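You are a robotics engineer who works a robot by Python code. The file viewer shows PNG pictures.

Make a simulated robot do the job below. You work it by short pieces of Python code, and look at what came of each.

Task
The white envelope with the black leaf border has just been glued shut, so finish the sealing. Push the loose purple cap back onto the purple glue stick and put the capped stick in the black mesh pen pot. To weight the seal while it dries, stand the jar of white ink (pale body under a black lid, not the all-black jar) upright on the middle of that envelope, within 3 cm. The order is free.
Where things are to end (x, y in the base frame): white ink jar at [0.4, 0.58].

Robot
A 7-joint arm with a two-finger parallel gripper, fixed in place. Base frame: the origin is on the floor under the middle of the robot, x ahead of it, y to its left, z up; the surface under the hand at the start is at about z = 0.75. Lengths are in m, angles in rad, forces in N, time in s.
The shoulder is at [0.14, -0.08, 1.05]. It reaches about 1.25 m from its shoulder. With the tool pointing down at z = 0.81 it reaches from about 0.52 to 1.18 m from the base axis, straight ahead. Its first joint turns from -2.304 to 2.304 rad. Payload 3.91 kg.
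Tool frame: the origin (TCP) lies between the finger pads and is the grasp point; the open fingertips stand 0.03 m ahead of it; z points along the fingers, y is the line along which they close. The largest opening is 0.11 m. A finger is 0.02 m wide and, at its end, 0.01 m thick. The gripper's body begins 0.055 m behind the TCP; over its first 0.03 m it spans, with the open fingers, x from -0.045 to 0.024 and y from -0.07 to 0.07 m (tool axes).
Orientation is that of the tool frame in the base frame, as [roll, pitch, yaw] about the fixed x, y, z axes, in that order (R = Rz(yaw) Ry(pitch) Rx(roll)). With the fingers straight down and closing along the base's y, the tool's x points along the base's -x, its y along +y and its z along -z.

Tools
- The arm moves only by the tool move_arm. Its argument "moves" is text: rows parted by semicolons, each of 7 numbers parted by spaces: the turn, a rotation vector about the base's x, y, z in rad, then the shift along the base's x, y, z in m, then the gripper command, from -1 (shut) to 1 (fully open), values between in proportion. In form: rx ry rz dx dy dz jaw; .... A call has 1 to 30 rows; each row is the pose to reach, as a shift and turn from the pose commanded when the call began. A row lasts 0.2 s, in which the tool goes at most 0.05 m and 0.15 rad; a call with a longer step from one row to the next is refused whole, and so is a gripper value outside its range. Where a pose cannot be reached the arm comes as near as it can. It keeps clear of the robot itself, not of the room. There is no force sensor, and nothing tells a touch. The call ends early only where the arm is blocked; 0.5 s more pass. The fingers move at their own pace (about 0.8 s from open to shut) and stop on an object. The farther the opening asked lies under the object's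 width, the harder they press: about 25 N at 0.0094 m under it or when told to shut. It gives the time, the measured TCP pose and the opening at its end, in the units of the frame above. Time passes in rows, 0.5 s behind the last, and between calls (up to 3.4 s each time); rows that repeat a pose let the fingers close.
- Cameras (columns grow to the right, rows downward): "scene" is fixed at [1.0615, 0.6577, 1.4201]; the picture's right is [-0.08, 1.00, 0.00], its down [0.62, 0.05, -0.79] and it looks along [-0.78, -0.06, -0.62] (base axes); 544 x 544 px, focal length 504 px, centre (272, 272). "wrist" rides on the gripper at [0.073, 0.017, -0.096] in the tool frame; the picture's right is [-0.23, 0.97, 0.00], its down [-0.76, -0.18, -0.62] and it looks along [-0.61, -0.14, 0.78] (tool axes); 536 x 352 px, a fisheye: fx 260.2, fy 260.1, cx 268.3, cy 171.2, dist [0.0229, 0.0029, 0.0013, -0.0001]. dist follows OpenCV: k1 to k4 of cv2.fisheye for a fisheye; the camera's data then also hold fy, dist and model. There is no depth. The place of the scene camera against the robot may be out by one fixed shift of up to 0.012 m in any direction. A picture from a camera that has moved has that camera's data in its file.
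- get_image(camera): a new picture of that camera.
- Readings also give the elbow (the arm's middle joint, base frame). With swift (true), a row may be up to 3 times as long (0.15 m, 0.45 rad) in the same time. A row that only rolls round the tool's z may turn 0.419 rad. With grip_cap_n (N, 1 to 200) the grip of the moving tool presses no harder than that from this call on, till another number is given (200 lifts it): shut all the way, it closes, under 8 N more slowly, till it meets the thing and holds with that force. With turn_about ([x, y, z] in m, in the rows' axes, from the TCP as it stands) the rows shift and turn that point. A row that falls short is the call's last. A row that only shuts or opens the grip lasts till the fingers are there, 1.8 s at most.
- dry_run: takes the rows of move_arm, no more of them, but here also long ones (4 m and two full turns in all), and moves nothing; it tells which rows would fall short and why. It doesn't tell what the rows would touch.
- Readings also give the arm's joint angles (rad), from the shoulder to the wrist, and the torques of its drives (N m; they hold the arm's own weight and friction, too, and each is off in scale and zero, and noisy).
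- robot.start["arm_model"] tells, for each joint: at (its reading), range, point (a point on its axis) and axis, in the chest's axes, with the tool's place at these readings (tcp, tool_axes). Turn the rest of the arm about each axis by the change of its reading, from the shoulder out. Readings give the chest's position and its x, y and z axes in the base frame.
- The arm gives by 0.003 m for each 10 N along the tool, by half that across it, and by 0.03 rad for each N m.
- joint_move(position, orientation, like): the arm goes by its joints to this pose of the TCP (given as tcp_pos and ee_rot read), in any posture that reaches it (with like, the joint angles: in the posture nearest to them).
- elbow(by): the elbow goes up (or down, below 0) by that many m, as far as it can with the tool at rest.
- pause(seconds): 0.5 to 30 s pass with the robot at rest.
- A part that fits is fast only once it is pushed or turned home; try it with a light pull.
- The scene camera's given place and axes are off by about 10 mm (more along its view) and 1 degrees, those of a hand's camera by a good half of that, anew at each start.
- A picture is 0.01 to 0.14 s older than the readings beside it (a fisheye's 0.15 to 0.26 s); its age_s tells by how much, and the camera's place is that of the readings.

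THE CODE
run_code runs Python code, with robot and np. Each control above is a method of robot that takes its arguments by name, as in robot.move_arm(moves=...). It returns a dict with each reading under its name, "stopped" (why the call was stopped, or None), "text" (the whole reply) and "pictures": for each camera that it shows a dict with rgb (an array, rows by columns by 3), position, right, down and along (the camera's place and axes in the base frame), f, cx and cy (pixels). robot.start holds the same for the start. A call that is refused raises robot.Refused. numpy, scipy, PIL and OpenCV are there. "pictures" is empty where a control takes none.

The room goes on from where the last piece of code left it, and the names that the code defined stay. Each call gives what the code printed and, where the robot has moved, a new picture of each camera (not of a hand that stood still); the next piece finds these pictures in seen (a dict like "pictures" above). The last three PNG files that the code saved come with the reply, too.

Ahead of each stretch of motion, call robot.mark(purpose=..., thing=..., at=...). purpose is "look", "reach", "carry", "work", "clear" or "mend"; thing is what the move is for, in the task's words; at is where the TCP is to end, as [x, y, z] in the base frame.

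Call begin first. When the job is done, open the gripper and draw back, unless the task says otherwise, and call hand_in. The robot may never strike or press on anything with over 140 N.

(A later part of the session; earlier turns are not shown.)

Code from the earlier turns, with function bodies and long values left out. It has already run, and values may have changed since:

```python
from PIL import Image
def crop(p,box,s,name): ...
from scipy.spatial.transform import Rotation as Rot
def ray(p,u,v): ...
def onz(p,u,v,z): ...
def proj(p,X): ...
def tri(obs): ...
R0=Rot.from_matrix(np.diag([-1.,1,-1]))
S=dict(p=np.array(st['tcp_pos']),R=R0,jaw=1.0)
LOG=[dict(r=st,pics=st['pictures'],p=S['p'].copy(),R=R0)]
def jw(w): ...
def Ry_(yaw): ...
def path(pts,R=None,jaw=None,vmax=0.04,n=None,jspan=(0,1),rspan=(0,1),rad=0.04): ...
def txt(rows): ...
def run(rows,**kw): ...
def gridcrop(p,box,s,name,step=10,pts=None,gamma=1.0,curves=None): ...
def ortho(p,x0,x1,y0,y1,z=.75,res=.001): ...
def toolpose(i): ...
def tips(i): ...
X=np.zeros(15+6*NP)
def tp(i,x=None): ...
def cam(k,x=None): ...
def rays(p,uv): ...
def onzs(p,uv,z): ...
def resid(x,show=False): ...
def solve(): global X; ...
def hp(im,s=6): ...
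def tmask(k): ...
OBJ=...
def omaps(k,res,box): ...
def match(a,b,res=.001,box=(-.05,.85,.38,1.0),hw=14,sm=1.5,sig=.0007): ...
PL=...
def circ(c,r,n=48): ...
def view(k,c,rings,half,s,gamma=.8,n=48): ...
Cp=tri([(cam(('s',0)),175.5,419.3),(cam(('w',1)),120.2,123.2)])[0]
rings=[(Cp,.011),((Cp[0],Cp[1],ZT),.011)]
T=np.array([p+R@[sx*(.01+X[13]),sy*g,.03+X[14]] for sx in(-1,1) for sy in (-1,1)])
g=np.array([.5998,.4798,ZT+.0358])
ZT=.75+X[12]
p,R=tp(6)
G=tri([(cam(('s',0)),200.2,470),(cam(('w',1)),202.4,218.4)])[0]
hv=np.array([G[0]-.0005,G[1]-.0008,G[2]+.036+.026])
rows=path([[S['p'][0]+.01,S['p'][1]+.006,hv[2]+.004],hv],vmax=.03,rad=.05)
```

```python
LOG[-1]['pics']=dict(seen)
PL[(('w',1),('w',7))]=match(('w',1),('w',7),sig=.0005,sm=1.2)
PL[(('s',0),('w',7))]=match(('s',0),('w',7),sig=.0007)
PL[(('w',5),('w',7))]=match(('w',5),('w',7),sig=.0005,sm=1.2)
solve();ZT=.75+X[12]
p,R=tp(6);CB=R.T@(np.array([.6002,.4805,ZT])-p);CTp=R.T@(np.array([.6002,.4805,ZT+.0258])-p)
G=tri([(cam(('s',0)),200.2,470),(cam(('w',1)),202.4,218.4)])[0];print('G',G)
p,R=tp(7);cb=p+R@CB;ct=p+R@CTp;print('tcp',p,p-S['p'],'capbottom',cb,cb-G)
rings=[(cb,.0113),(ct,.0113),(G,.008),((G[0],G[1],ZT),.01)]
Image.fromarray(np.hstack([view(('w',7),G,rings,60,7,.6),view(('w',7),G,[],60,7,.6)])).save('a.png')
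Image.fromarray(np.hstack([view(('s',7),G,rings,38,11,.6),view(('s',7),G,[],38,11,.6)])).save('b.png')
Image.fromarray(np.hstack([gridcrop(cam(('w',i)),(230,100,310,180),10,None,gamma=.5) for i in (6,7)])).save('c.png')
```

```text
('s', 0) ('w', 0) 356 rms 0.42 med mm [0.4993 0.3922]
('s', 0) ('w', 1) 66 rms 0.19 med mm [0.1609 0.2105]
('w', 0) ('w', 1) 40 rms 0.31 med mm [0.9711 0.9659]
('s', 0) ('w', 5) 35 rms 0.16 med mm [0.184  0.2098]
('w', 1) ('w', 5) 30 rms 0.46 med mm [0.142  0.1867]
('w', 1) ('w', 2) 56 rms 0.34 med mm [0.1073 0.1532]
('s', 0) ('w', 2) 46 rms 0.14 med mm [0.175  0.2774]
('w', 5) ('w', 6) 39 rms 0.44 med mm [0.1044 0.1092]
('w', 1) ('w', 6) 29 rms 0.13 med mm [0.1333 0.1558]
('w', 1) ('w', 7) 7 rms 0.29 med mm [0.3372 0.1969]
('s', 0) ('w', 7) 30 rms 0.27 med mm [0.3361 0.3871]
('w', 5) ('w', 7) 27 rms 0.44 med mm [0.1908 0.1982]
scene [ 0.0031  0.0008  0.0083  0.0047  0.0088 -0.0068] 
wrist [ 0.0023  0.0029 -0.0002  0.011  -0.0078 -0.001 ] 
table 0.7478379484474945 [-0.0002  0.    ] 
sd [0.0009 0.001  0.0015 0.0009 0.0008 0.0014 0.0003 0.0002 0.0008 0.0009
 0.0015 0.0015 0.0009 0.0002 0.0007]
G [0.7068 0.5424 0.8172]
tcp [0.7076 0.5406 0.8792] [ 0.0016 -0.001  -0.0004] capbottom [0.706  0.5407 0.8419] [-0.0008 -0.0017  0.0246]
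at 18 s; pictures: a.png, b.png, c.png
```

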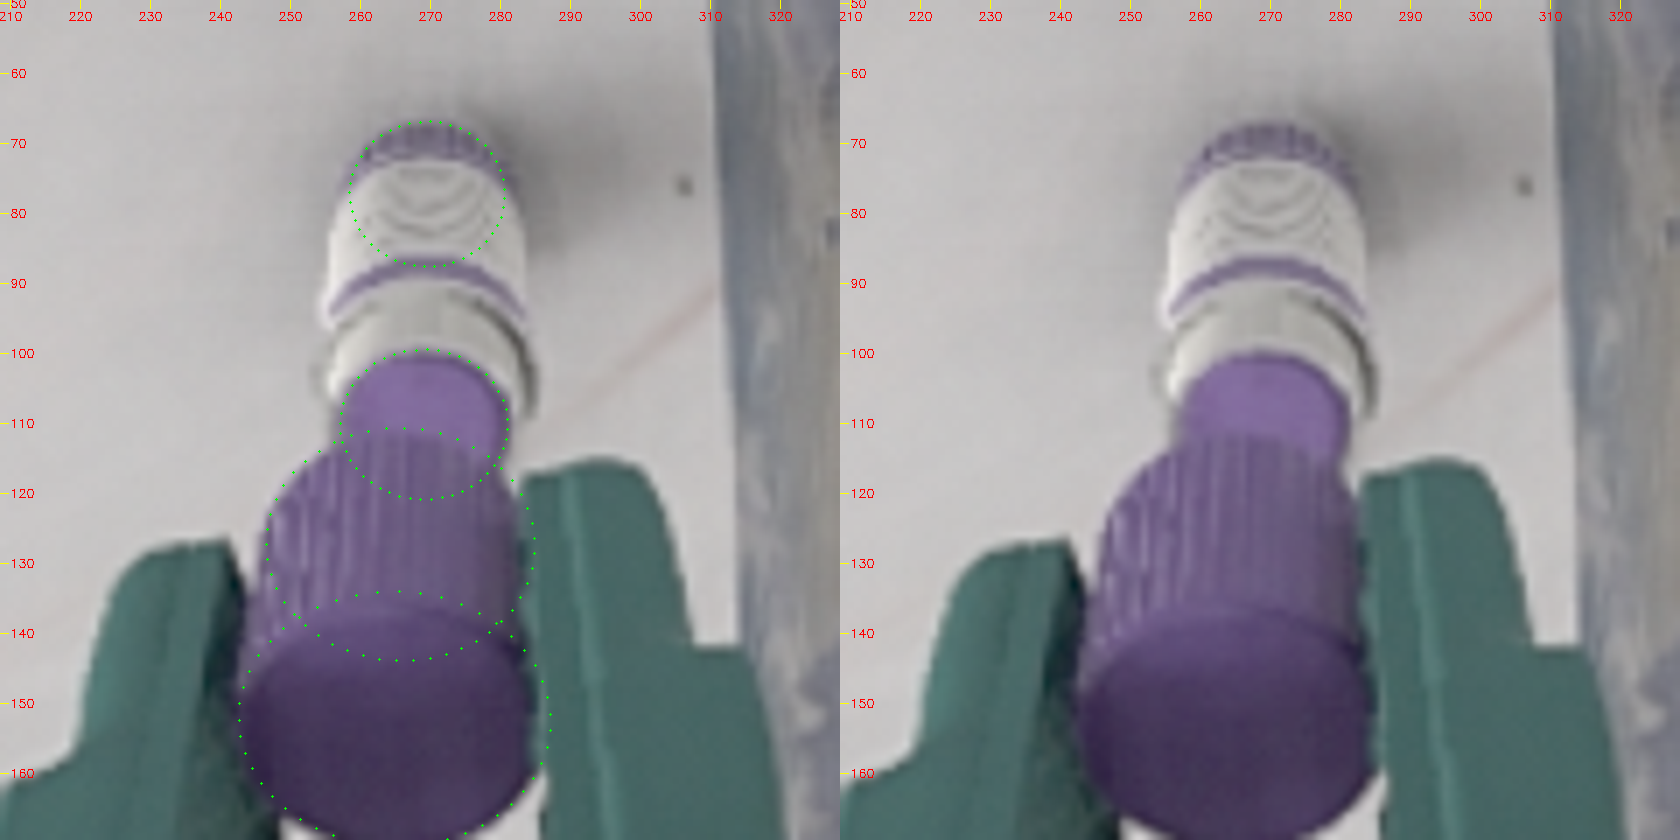

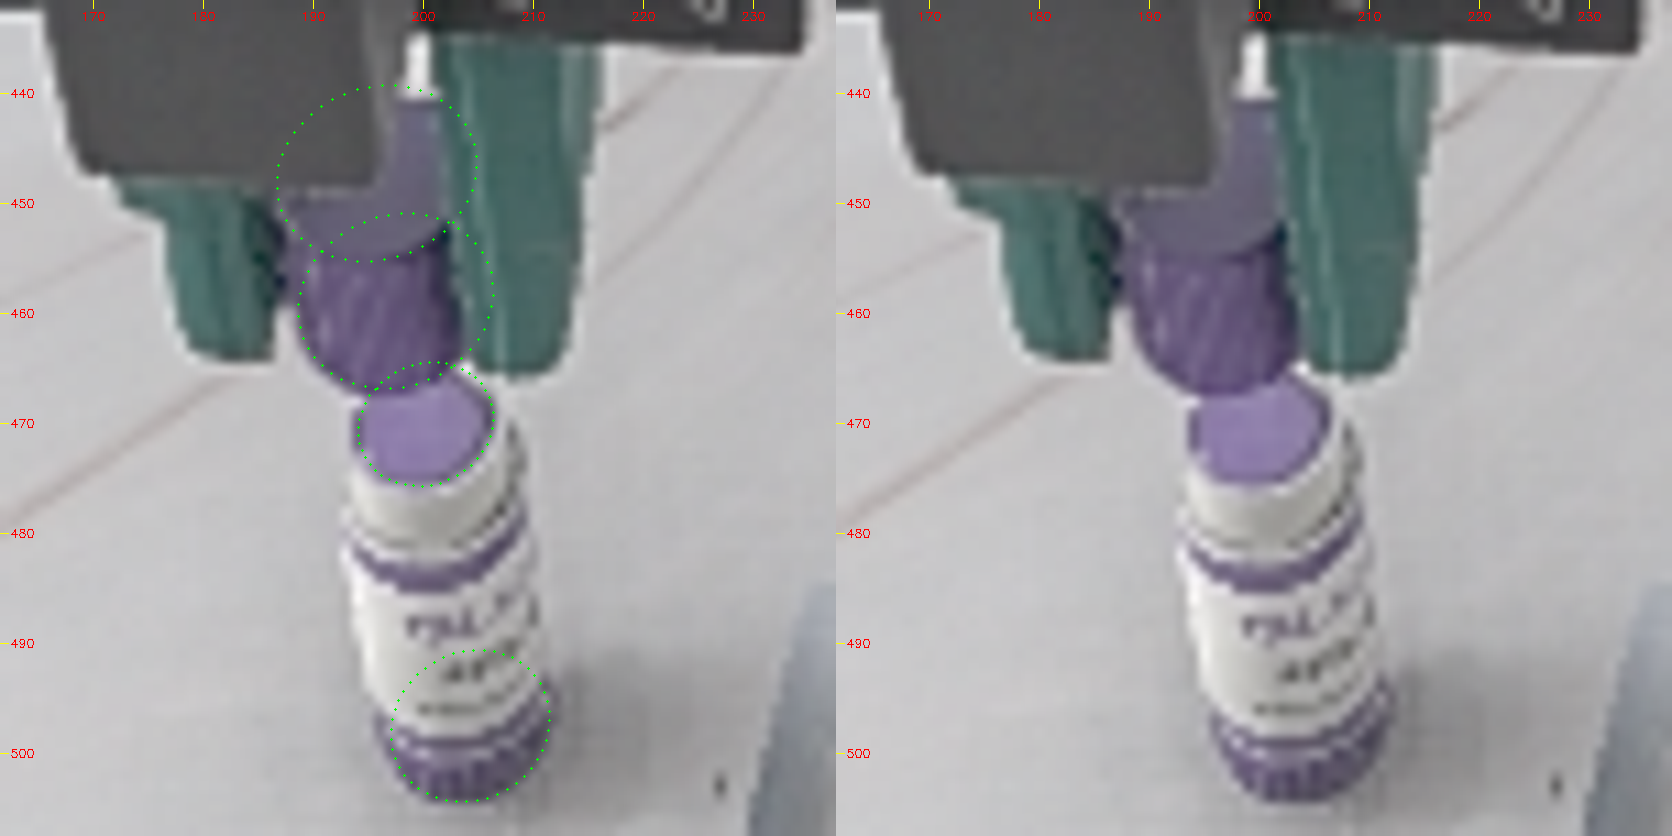

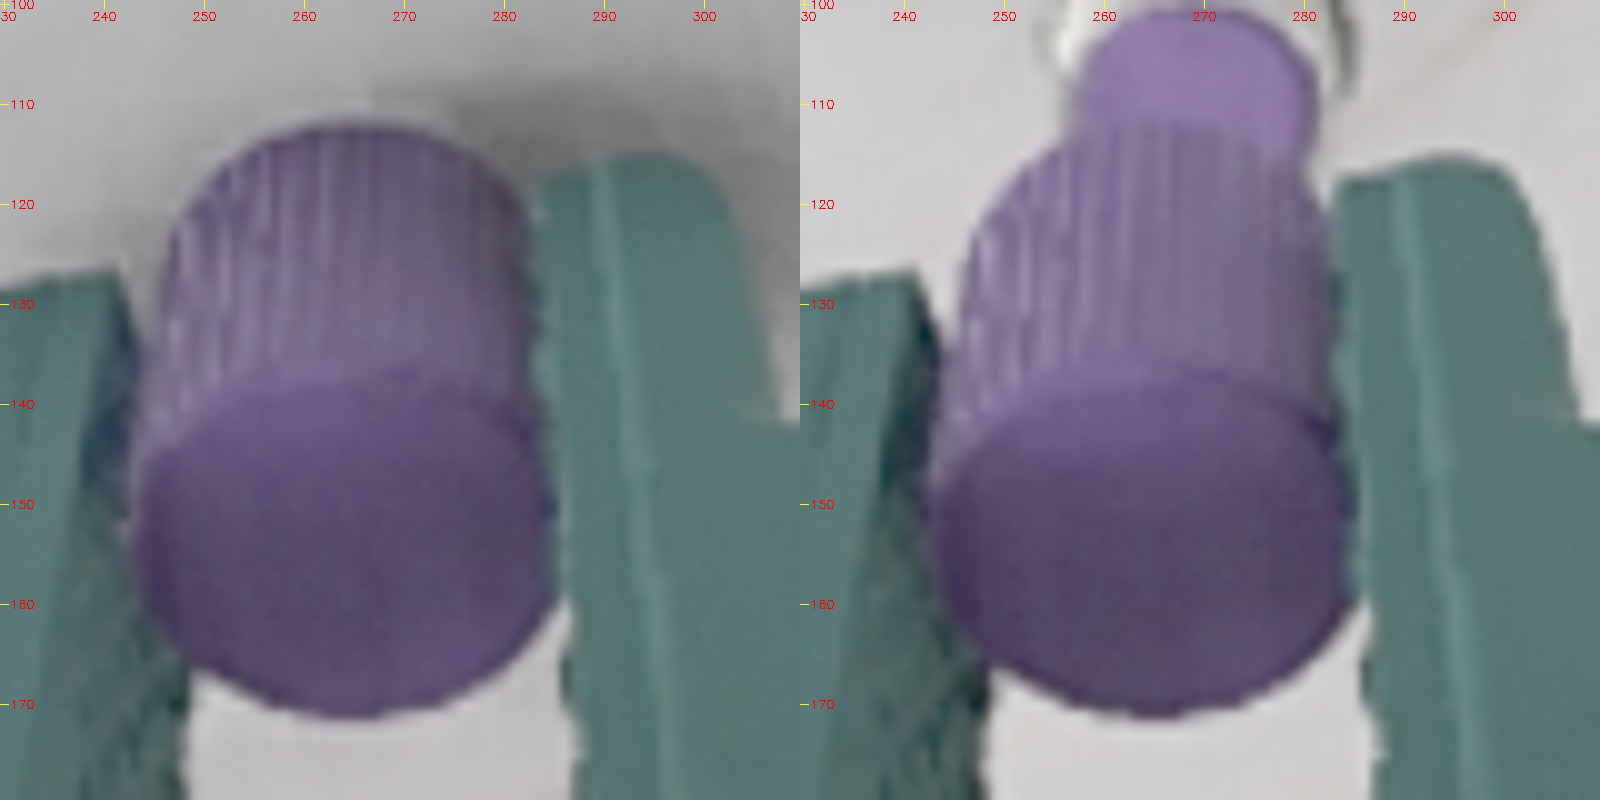

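```python
CB=CB+np.array([-.0005,-.0003,0]);CTp=CTp+np.array([-.0005,-.0003,0])
t=S['p']+[.0003,.0019,-.0215]
robot.mark(purpose='carry',thing='purple cap',at=t.tolist())
r=run(path([t],n=4))
```

```text
8 stopped None cmd [0.7062 0.5435 0.858 ] tcp [0.7086, 0.543, 0.8587] [3.14, 0.0, -3.139] w 0.0222 t 19.6 
  q [-0.84, 0.871, -0.014, 1.431, 0.017, 0.84, 0.817] 
  tq [0.44, -51.61, -2.63, -14.72, 0.11, -0.02, -0.18] []
at 20 s; pictures: scene, wrist
```

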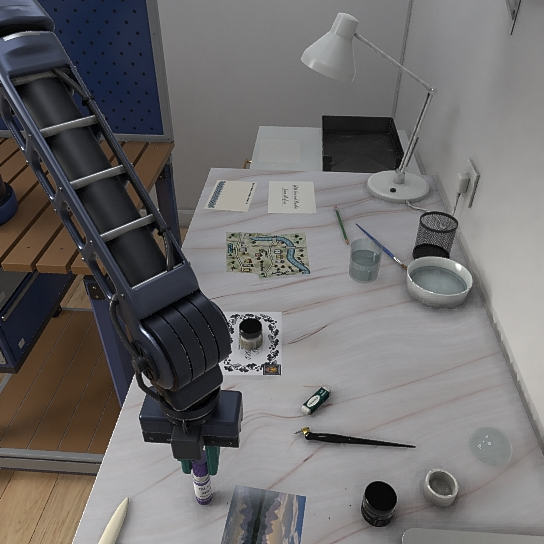

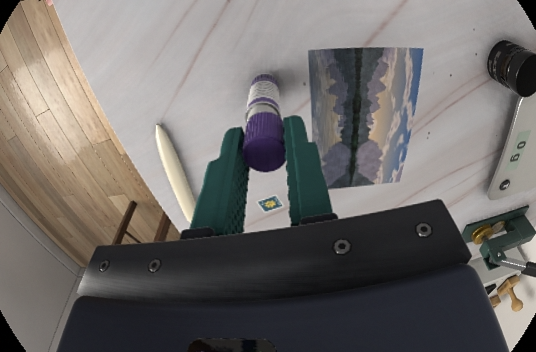

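```python
LOG[-1]['pics']=dict(seen)
OBJ[2]=(.707,.5424,.016,.08)
PL[(('w',7),('w',8))]=match(('w',7),('w',8),sig=.0004,sm=1.2)
PL[(('s',0),('w',8))]=match(('s',0),('w',8),sig=.0007)
solve();ZT=.75+X[12]
G=tri([(cam(('s',0)),200.1,470),(cam(('w',1)),202.4,218.4),(cam(('w',7)),269.2,110.4)]);print('G',G);G=G[0]
p,R=tp(8);cb=p+R@CB;ct=p+R@CTp;print('tcp',p,p-S['p'],'capbottom',cb,cb-G,Rot.from_matrix(R@R0.as_matrix().T).as_rotvec())
rings=[(cb,.0113),(ct,.0113),((G[0],G[1],ZT),.01),((G[0],G[1],.805),.011)]
Image.fromarray(np.hstack([view(('w',8),G,rings,52,8,.6),view(('w',8),G,[],52,8,.6)])).save('a.png')
Image.fromarray(np.hstack([view(('s',8),G,rings,38,11,.6),view(('s',8),G,[],38,11,.6)])).save('b.png')
```

```text
('s', 0) ('w', 0) 356 rms 0.42 med mm [0.4933 0.3897]
('s', 0) ('w', 1) 66 rms 0.19 med mm [0.1617 0.2094]
('w', 0) ('w', 1) 40 rms 0.31 med mm [0.9762 0.9775]
('s', 0) ('w', 5) 35 rms 0.16 med mm [0.1851 0.1963]
('w', 1) ('w', 5) 30 rms 0.46 med mm [0.1461 0.1921]
('w', 1) ('w', 2) 56 rms 0.34 med mm [0.1064 0.153 ]
('s', 0) ('w', 2) 46 rms 0.14 med mm [0.1607 0.266 ]
('w', 5) ('w', 6) 39 rms 0.44 med mm [0.1109 0.1188]
('w', 1) ('w', 6) 29 rms 0.13 med mm [0.1317 0.1561]
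('w', 1) ('w', 7) 7 rms 0.3 med mm [0.359 0.212]
('s', 0) ('w', 7) 30 rms 0.26 med mm [0.3357 0.3738]
('w', 5) ('w', 7) 27 rms 0.44 med mm [0.1948 0.2009]
('w', 7) ('w', 8) 55 rms 0.32 med mm [0.1254 0.0961]
('s', 0) ('w', 8) 32 rms 0.29 med mm [0.3656 0.4454]
scene [ 0.0033  0.0005  0.0085  0.0048  0.0087 -0.0073] 
wrist [ 0.0023  0.0029 -0.0003  0.0107 -0.0075 -0.0005] 
table 0.7477191367330567 [-0.0002  0.    ] 
sd [0.0008 0.001  0.0014 0.0009 0.0008 0.0013 0.0003 0.0002 0.0008 0.0008
 0.0015 0.0014 0.0009 0.0002 0.0007]
G (array([0.7069, 0.5421, 0.8171]), [array([0.1, 0. ]), array([-0.1,  0. ]), array([-0.1, -0. ])])
tcp [0.7084 0.5443 0.8589] [0.0021 0.0008 0.0008] capbottom [0.7074 0.5441 0.8215] [0.0005 0.002  0.0044] [0.0022 0.0002 0.0024]
at 20 s; pictures: a.png, b.png
```

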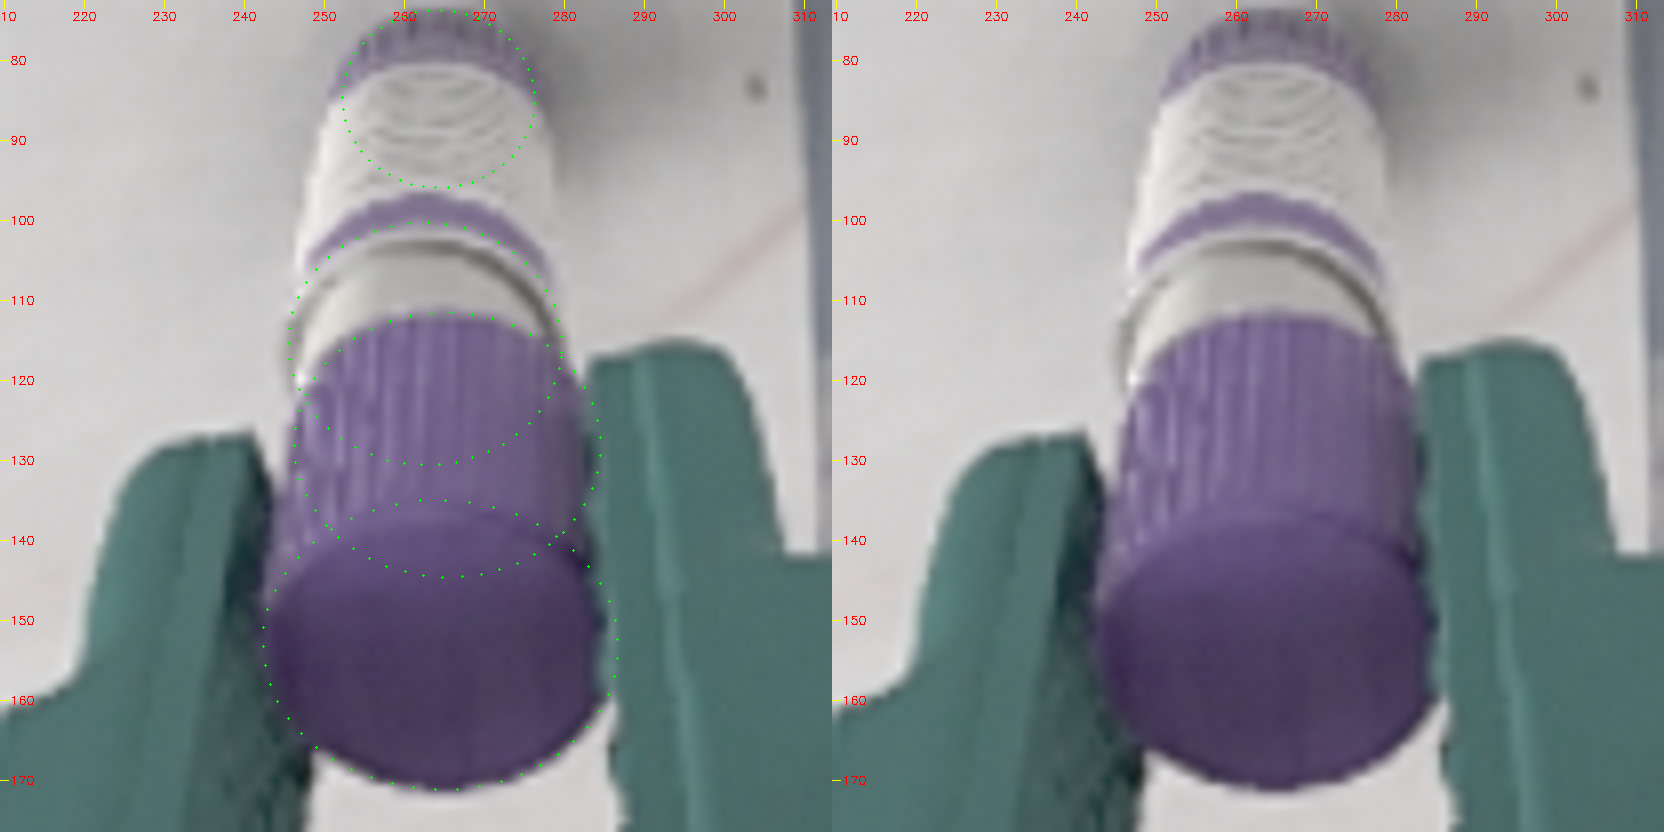

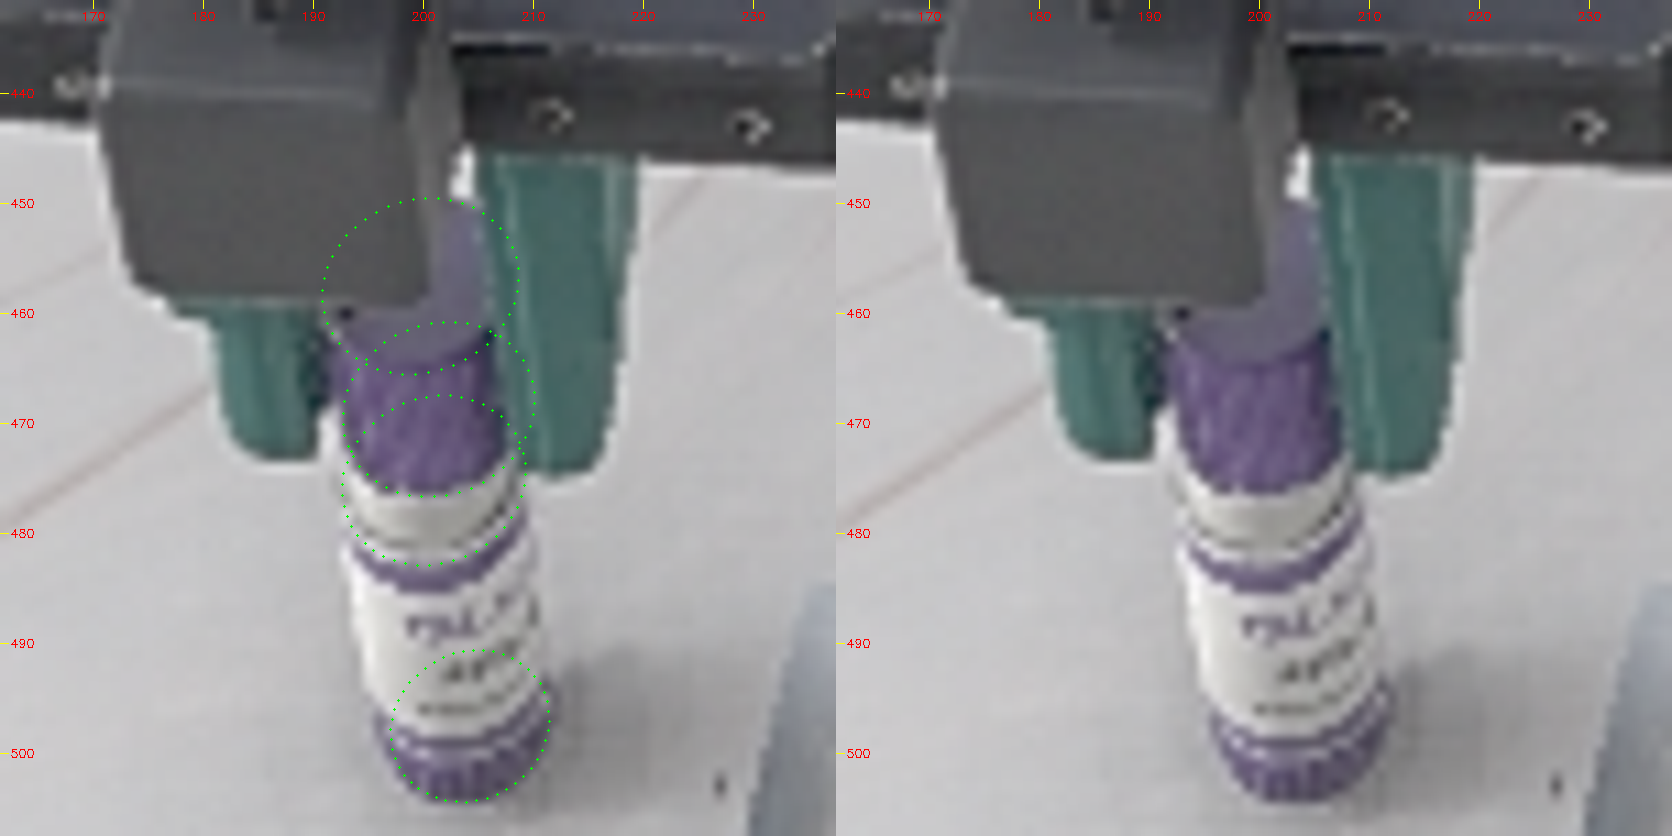

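```python
t=S['p']+[-.0005,-.0017,-.0025]
robot.mark(purpose='carry',thing='purple cap',at=t.tolist())
r=run(path([t],n=2))
```

```text
9 stopped None cmd [0.7057 0.5418 0.8555] tcp [0.7082, 0.5408, 0.8567] [3.14, 0.0, -3.139] w 0.0222 t 20.1 
  q [-0.84, 0.871, -0.014, 1.436, 0.017, 0.836, 0.817] 
  tq [0.39, -51.5, -2.86, -14.64, 0.13, 0.01, -0.19] []
at 20 s; pictures: scene, wrist
```

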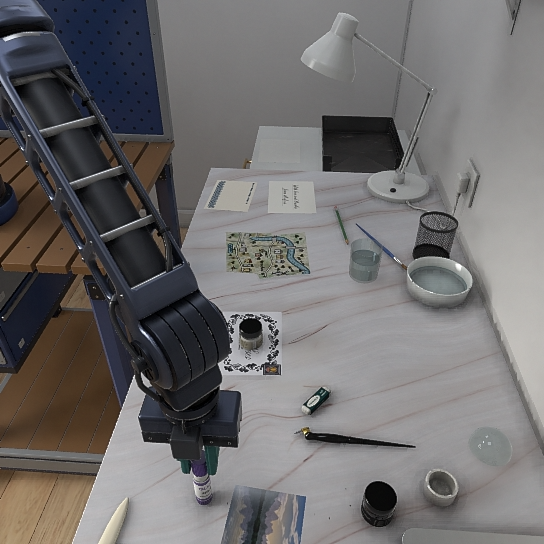

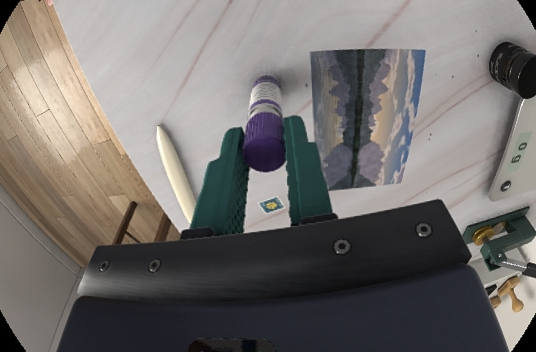

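```python
LOG[-1]['pics']=dict(seen)
def check(i,prev):
    global ZT,G
    PL[(('w',prev),('w',i))]=match(('w',prev),('w',i),sig=.0004,sm=1.2)
    PL[(('s',0),('w',i))]=match(('s',0),('w',i),sig=.0007)
    import io,contextlib
    with contextlib.redirect_stdout(io.StringIO()): solve()
    ZT=.75+X[12]
    G=tri([(cam(('s',0)),200.1,470),(cam(('w',1)),202.4,218.4),(cam(('w',7)),269.2,110.4)])[0]
    p,R=tp(i);cb=p+R@CB;ct=p+R@CTp;print('G',G,'tcp',p,p-S['p'],'capbottom',cb,cb-G,Rot.from_matrix(R@R0.as_matrix().T).as_rotvec())
    rings=[(cb,.0113),(ct,.0113),((G[0],G[1],ZT),.01),((G[0],G[1],.805),.011)]
    Image.fromarray(np.hstack([view(('w',i),G,rings,52,8,.6),view(('w',i),G,[],52,8,.6)])).save('a.png')
    Image.fromarray(np.hstack([view(('s',i),G,rings,38,11,.6),view(('s',i),G,[],38,11,.6)])).save('b.png')
check(9,8)
```

```text
G [0.7071 0.5419 0.817 ] tcp [0.7076 0.5426 0.8571] [0.0019 0.0008 0.0015] capbottom [0.7066 0.5425 0.8198] [-0.0005  0.0006  0.0028] [0.0023 0.0003 0.0025]
at 20 s; pictures: a.png, b.png
```

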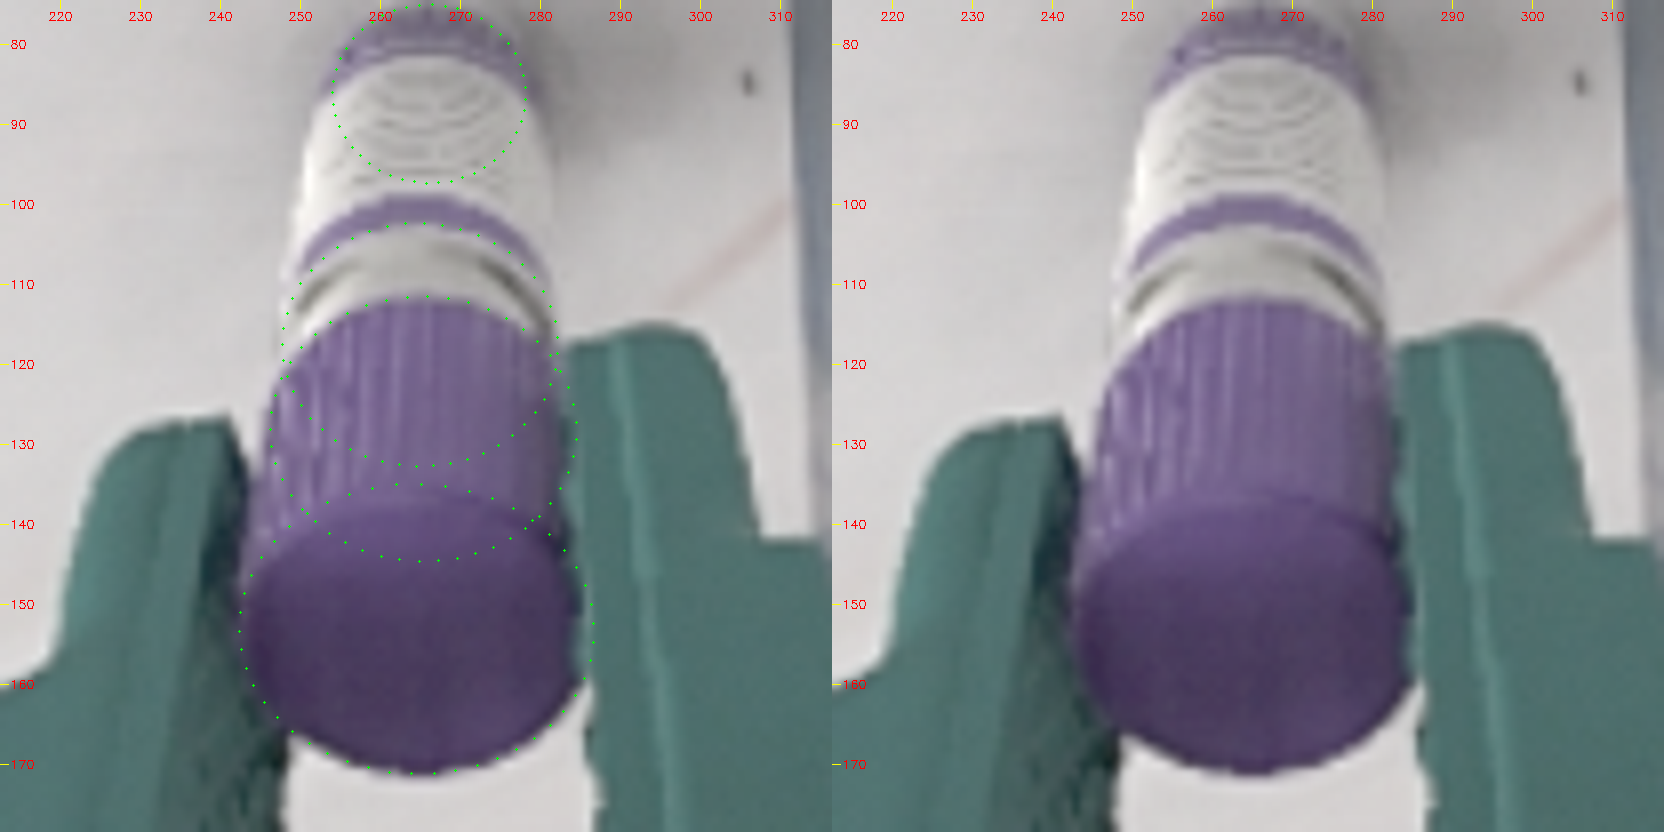

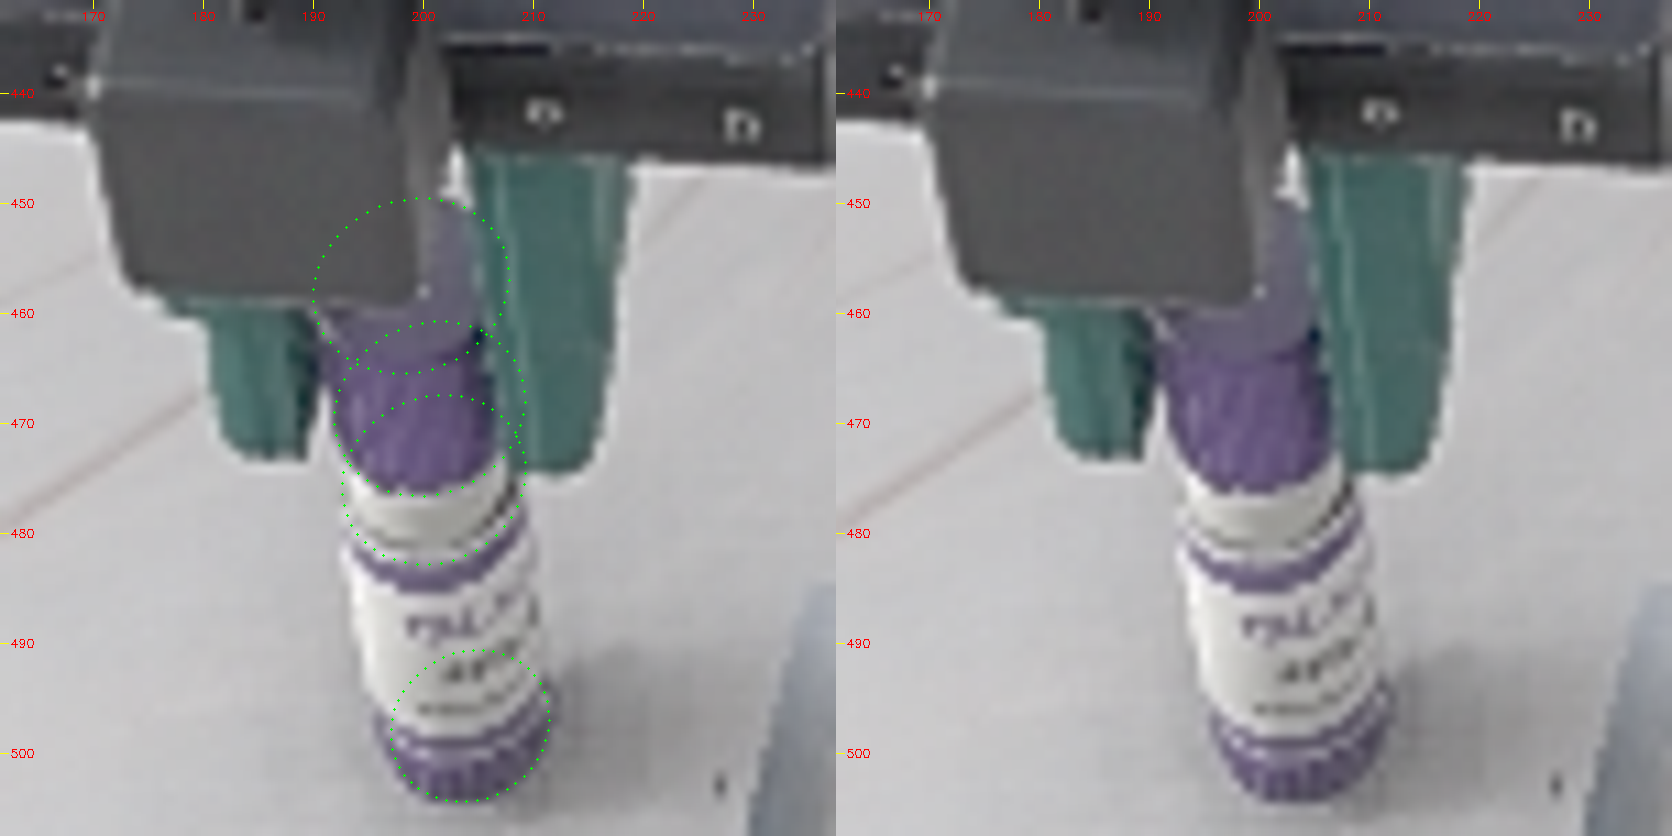

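```python
t=S['p']+[.0002,-.0004,-.0195]
robot.mark(purpose='work',thing='purple cap',at=t.tolist())
r=run(path([t],n=7))
```

```text
10 stopped None cmd [0.7059 0.5414 0.836 ] tcp [0.7074, 0.5422, 0.8463] [3.138, -0.002, -3.14] w 0.0222 t 21.7 
  q [-0.84, 0.883, -0.012, 1.436, 0.019, 0.82, 0.817] 
  tq [2.49, -35.29, -4.02, -8.11, -0.24, -0.53, -0.19] []
at 22 s; pictures: scene, wrist
```

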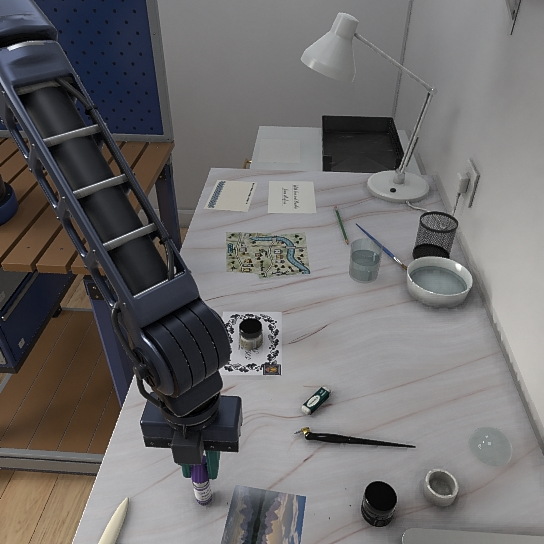

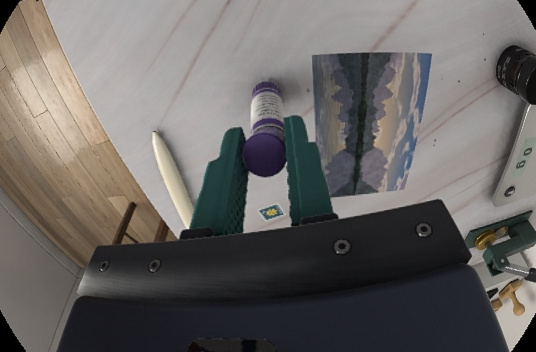

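```python
LOG[-1]['pics']=dict(seen)
check(10,9)
```

```text
G [0.7071 0.5418 0.817 ] tcp [0.7074 0.5426 0.8463] [0.0015 0.0012 0.0102] capbottom [0.7064 0.5425 0.8089] [-0.0007  0.0007 -0.0081] [0.0035 0.0014 0.002 ]
at 22 s; pictures: a.png, b.png
```

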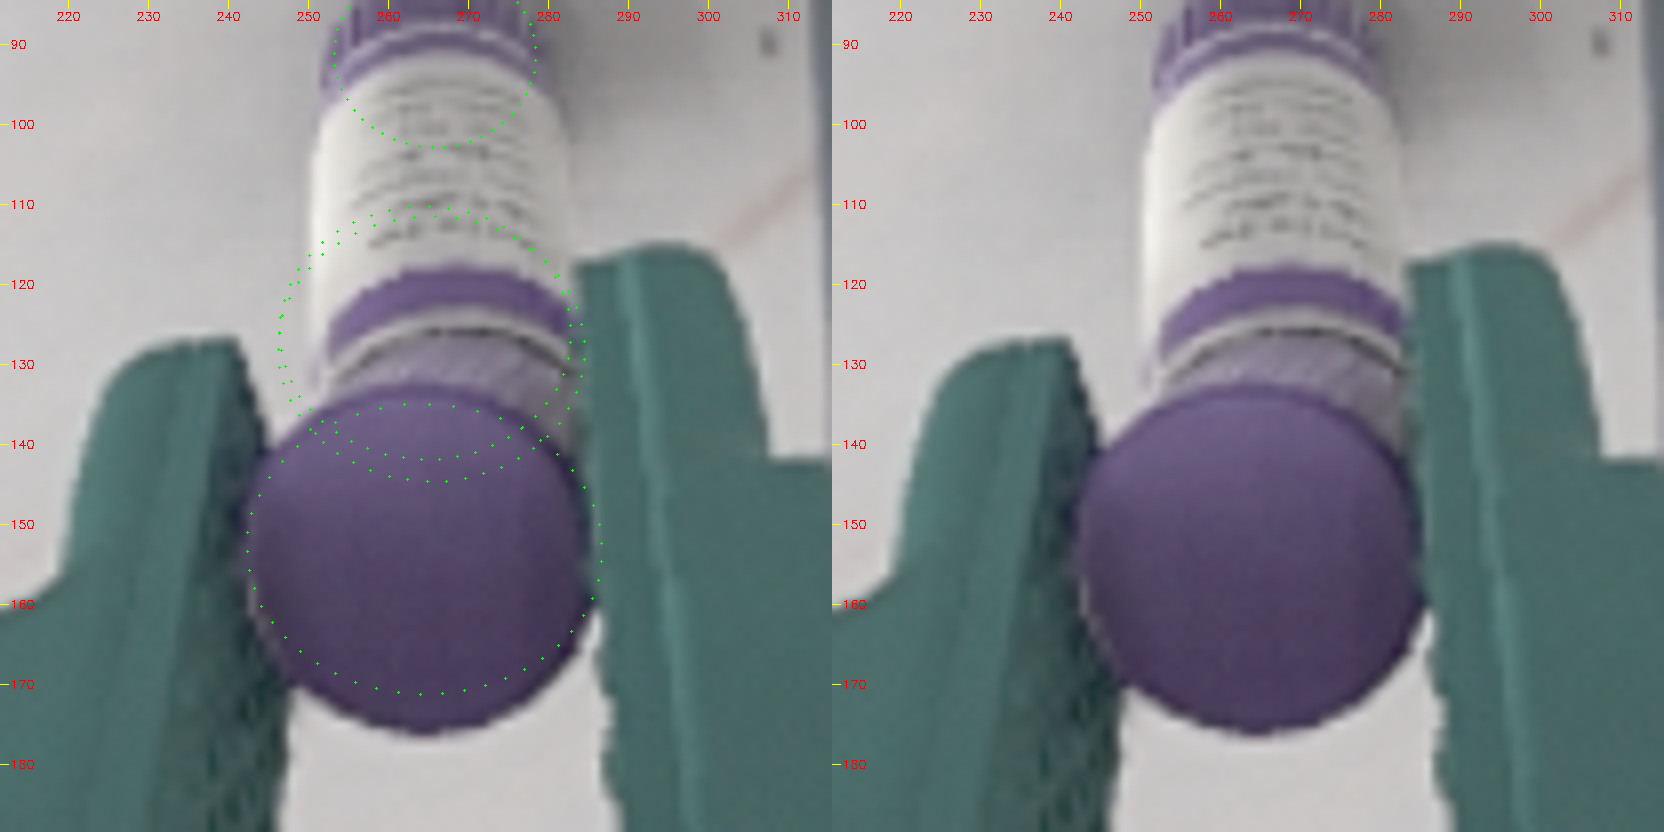

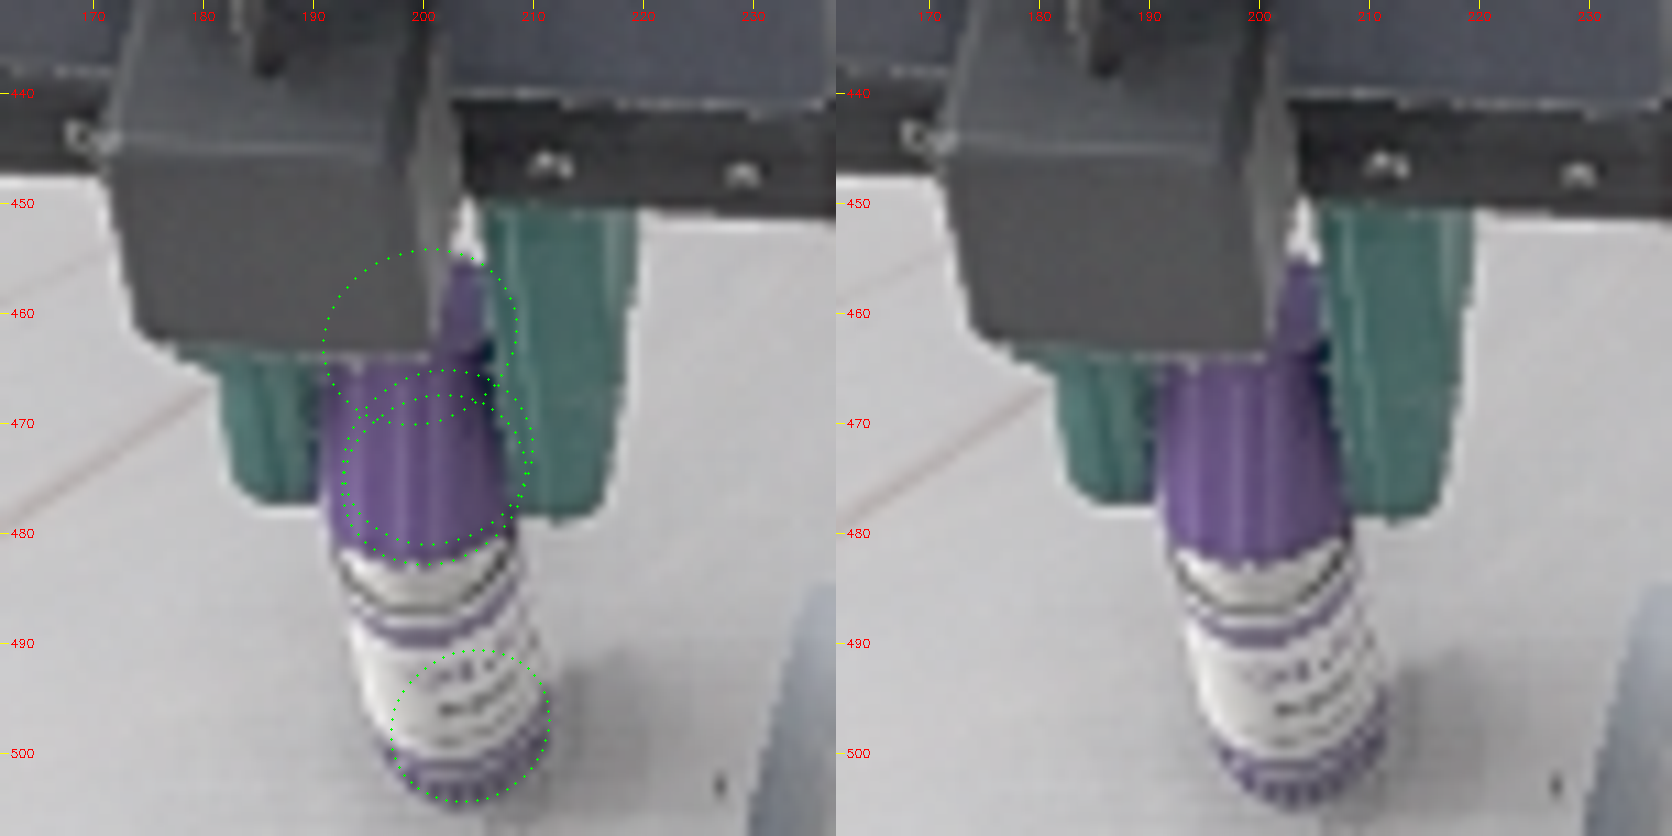

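```python
def ring(c,ax,r,n=60):
    ax=np.array(ax,float);ax/=np.linalg.norm(ax);e1=np.cross([0,1,0],ax);e1/=np.linalg.norm(e1);e2=np.cross(ax,e1)
    t=np.linspace(0,2*np.pi,n,endpoint=False);return np.array(c)+r*(np.outer(np.cos(t),e1)+np.outer(np.sin(t),e2))
def view2(k,c,curves,half,s,gamma=.6):
    p=cam(k);uv=proj(p,np.array(c))[0].round().astype(int)
    return gridcrop(p,(uv[0]-half,uv[1]-half,uv[0]+half,uv[1]+half),s,None,gamma=gamma,curves=[proj(p,q) for q in curves])
# stick profile from the upright views
prof=[(.0,.0102),(.0572,.0112),(.0572,.0097),(.0675,.0097),(.0693,.008)]
cur=[ring([G[0],G[1],ZT+h],[0,0,1],r,40) for h,r in prof]
Image.fromarray(np.hstack([view2(('w',1),G-[0,0,.012],cur,20,18),view2(('w',1),G-[0,0,.012],[],20,18)])).save('a.png')
Image.fromarray(np.hstack([view2(('w',7),G-[0,0,.012],cur,24,16),view2(('w',7),G-[0,0,.012],[],24,16)])).save('b.png')
Image.fromarray(np.hstack([view2(('s',0),G-[0,0,.012],cur,16,22,1),view2(('s',0),G-[0,0,.012],[],16,22,1)])).save('c.png')
```

```text
at 22 s; pictures: a.png, b.png, c.png
```

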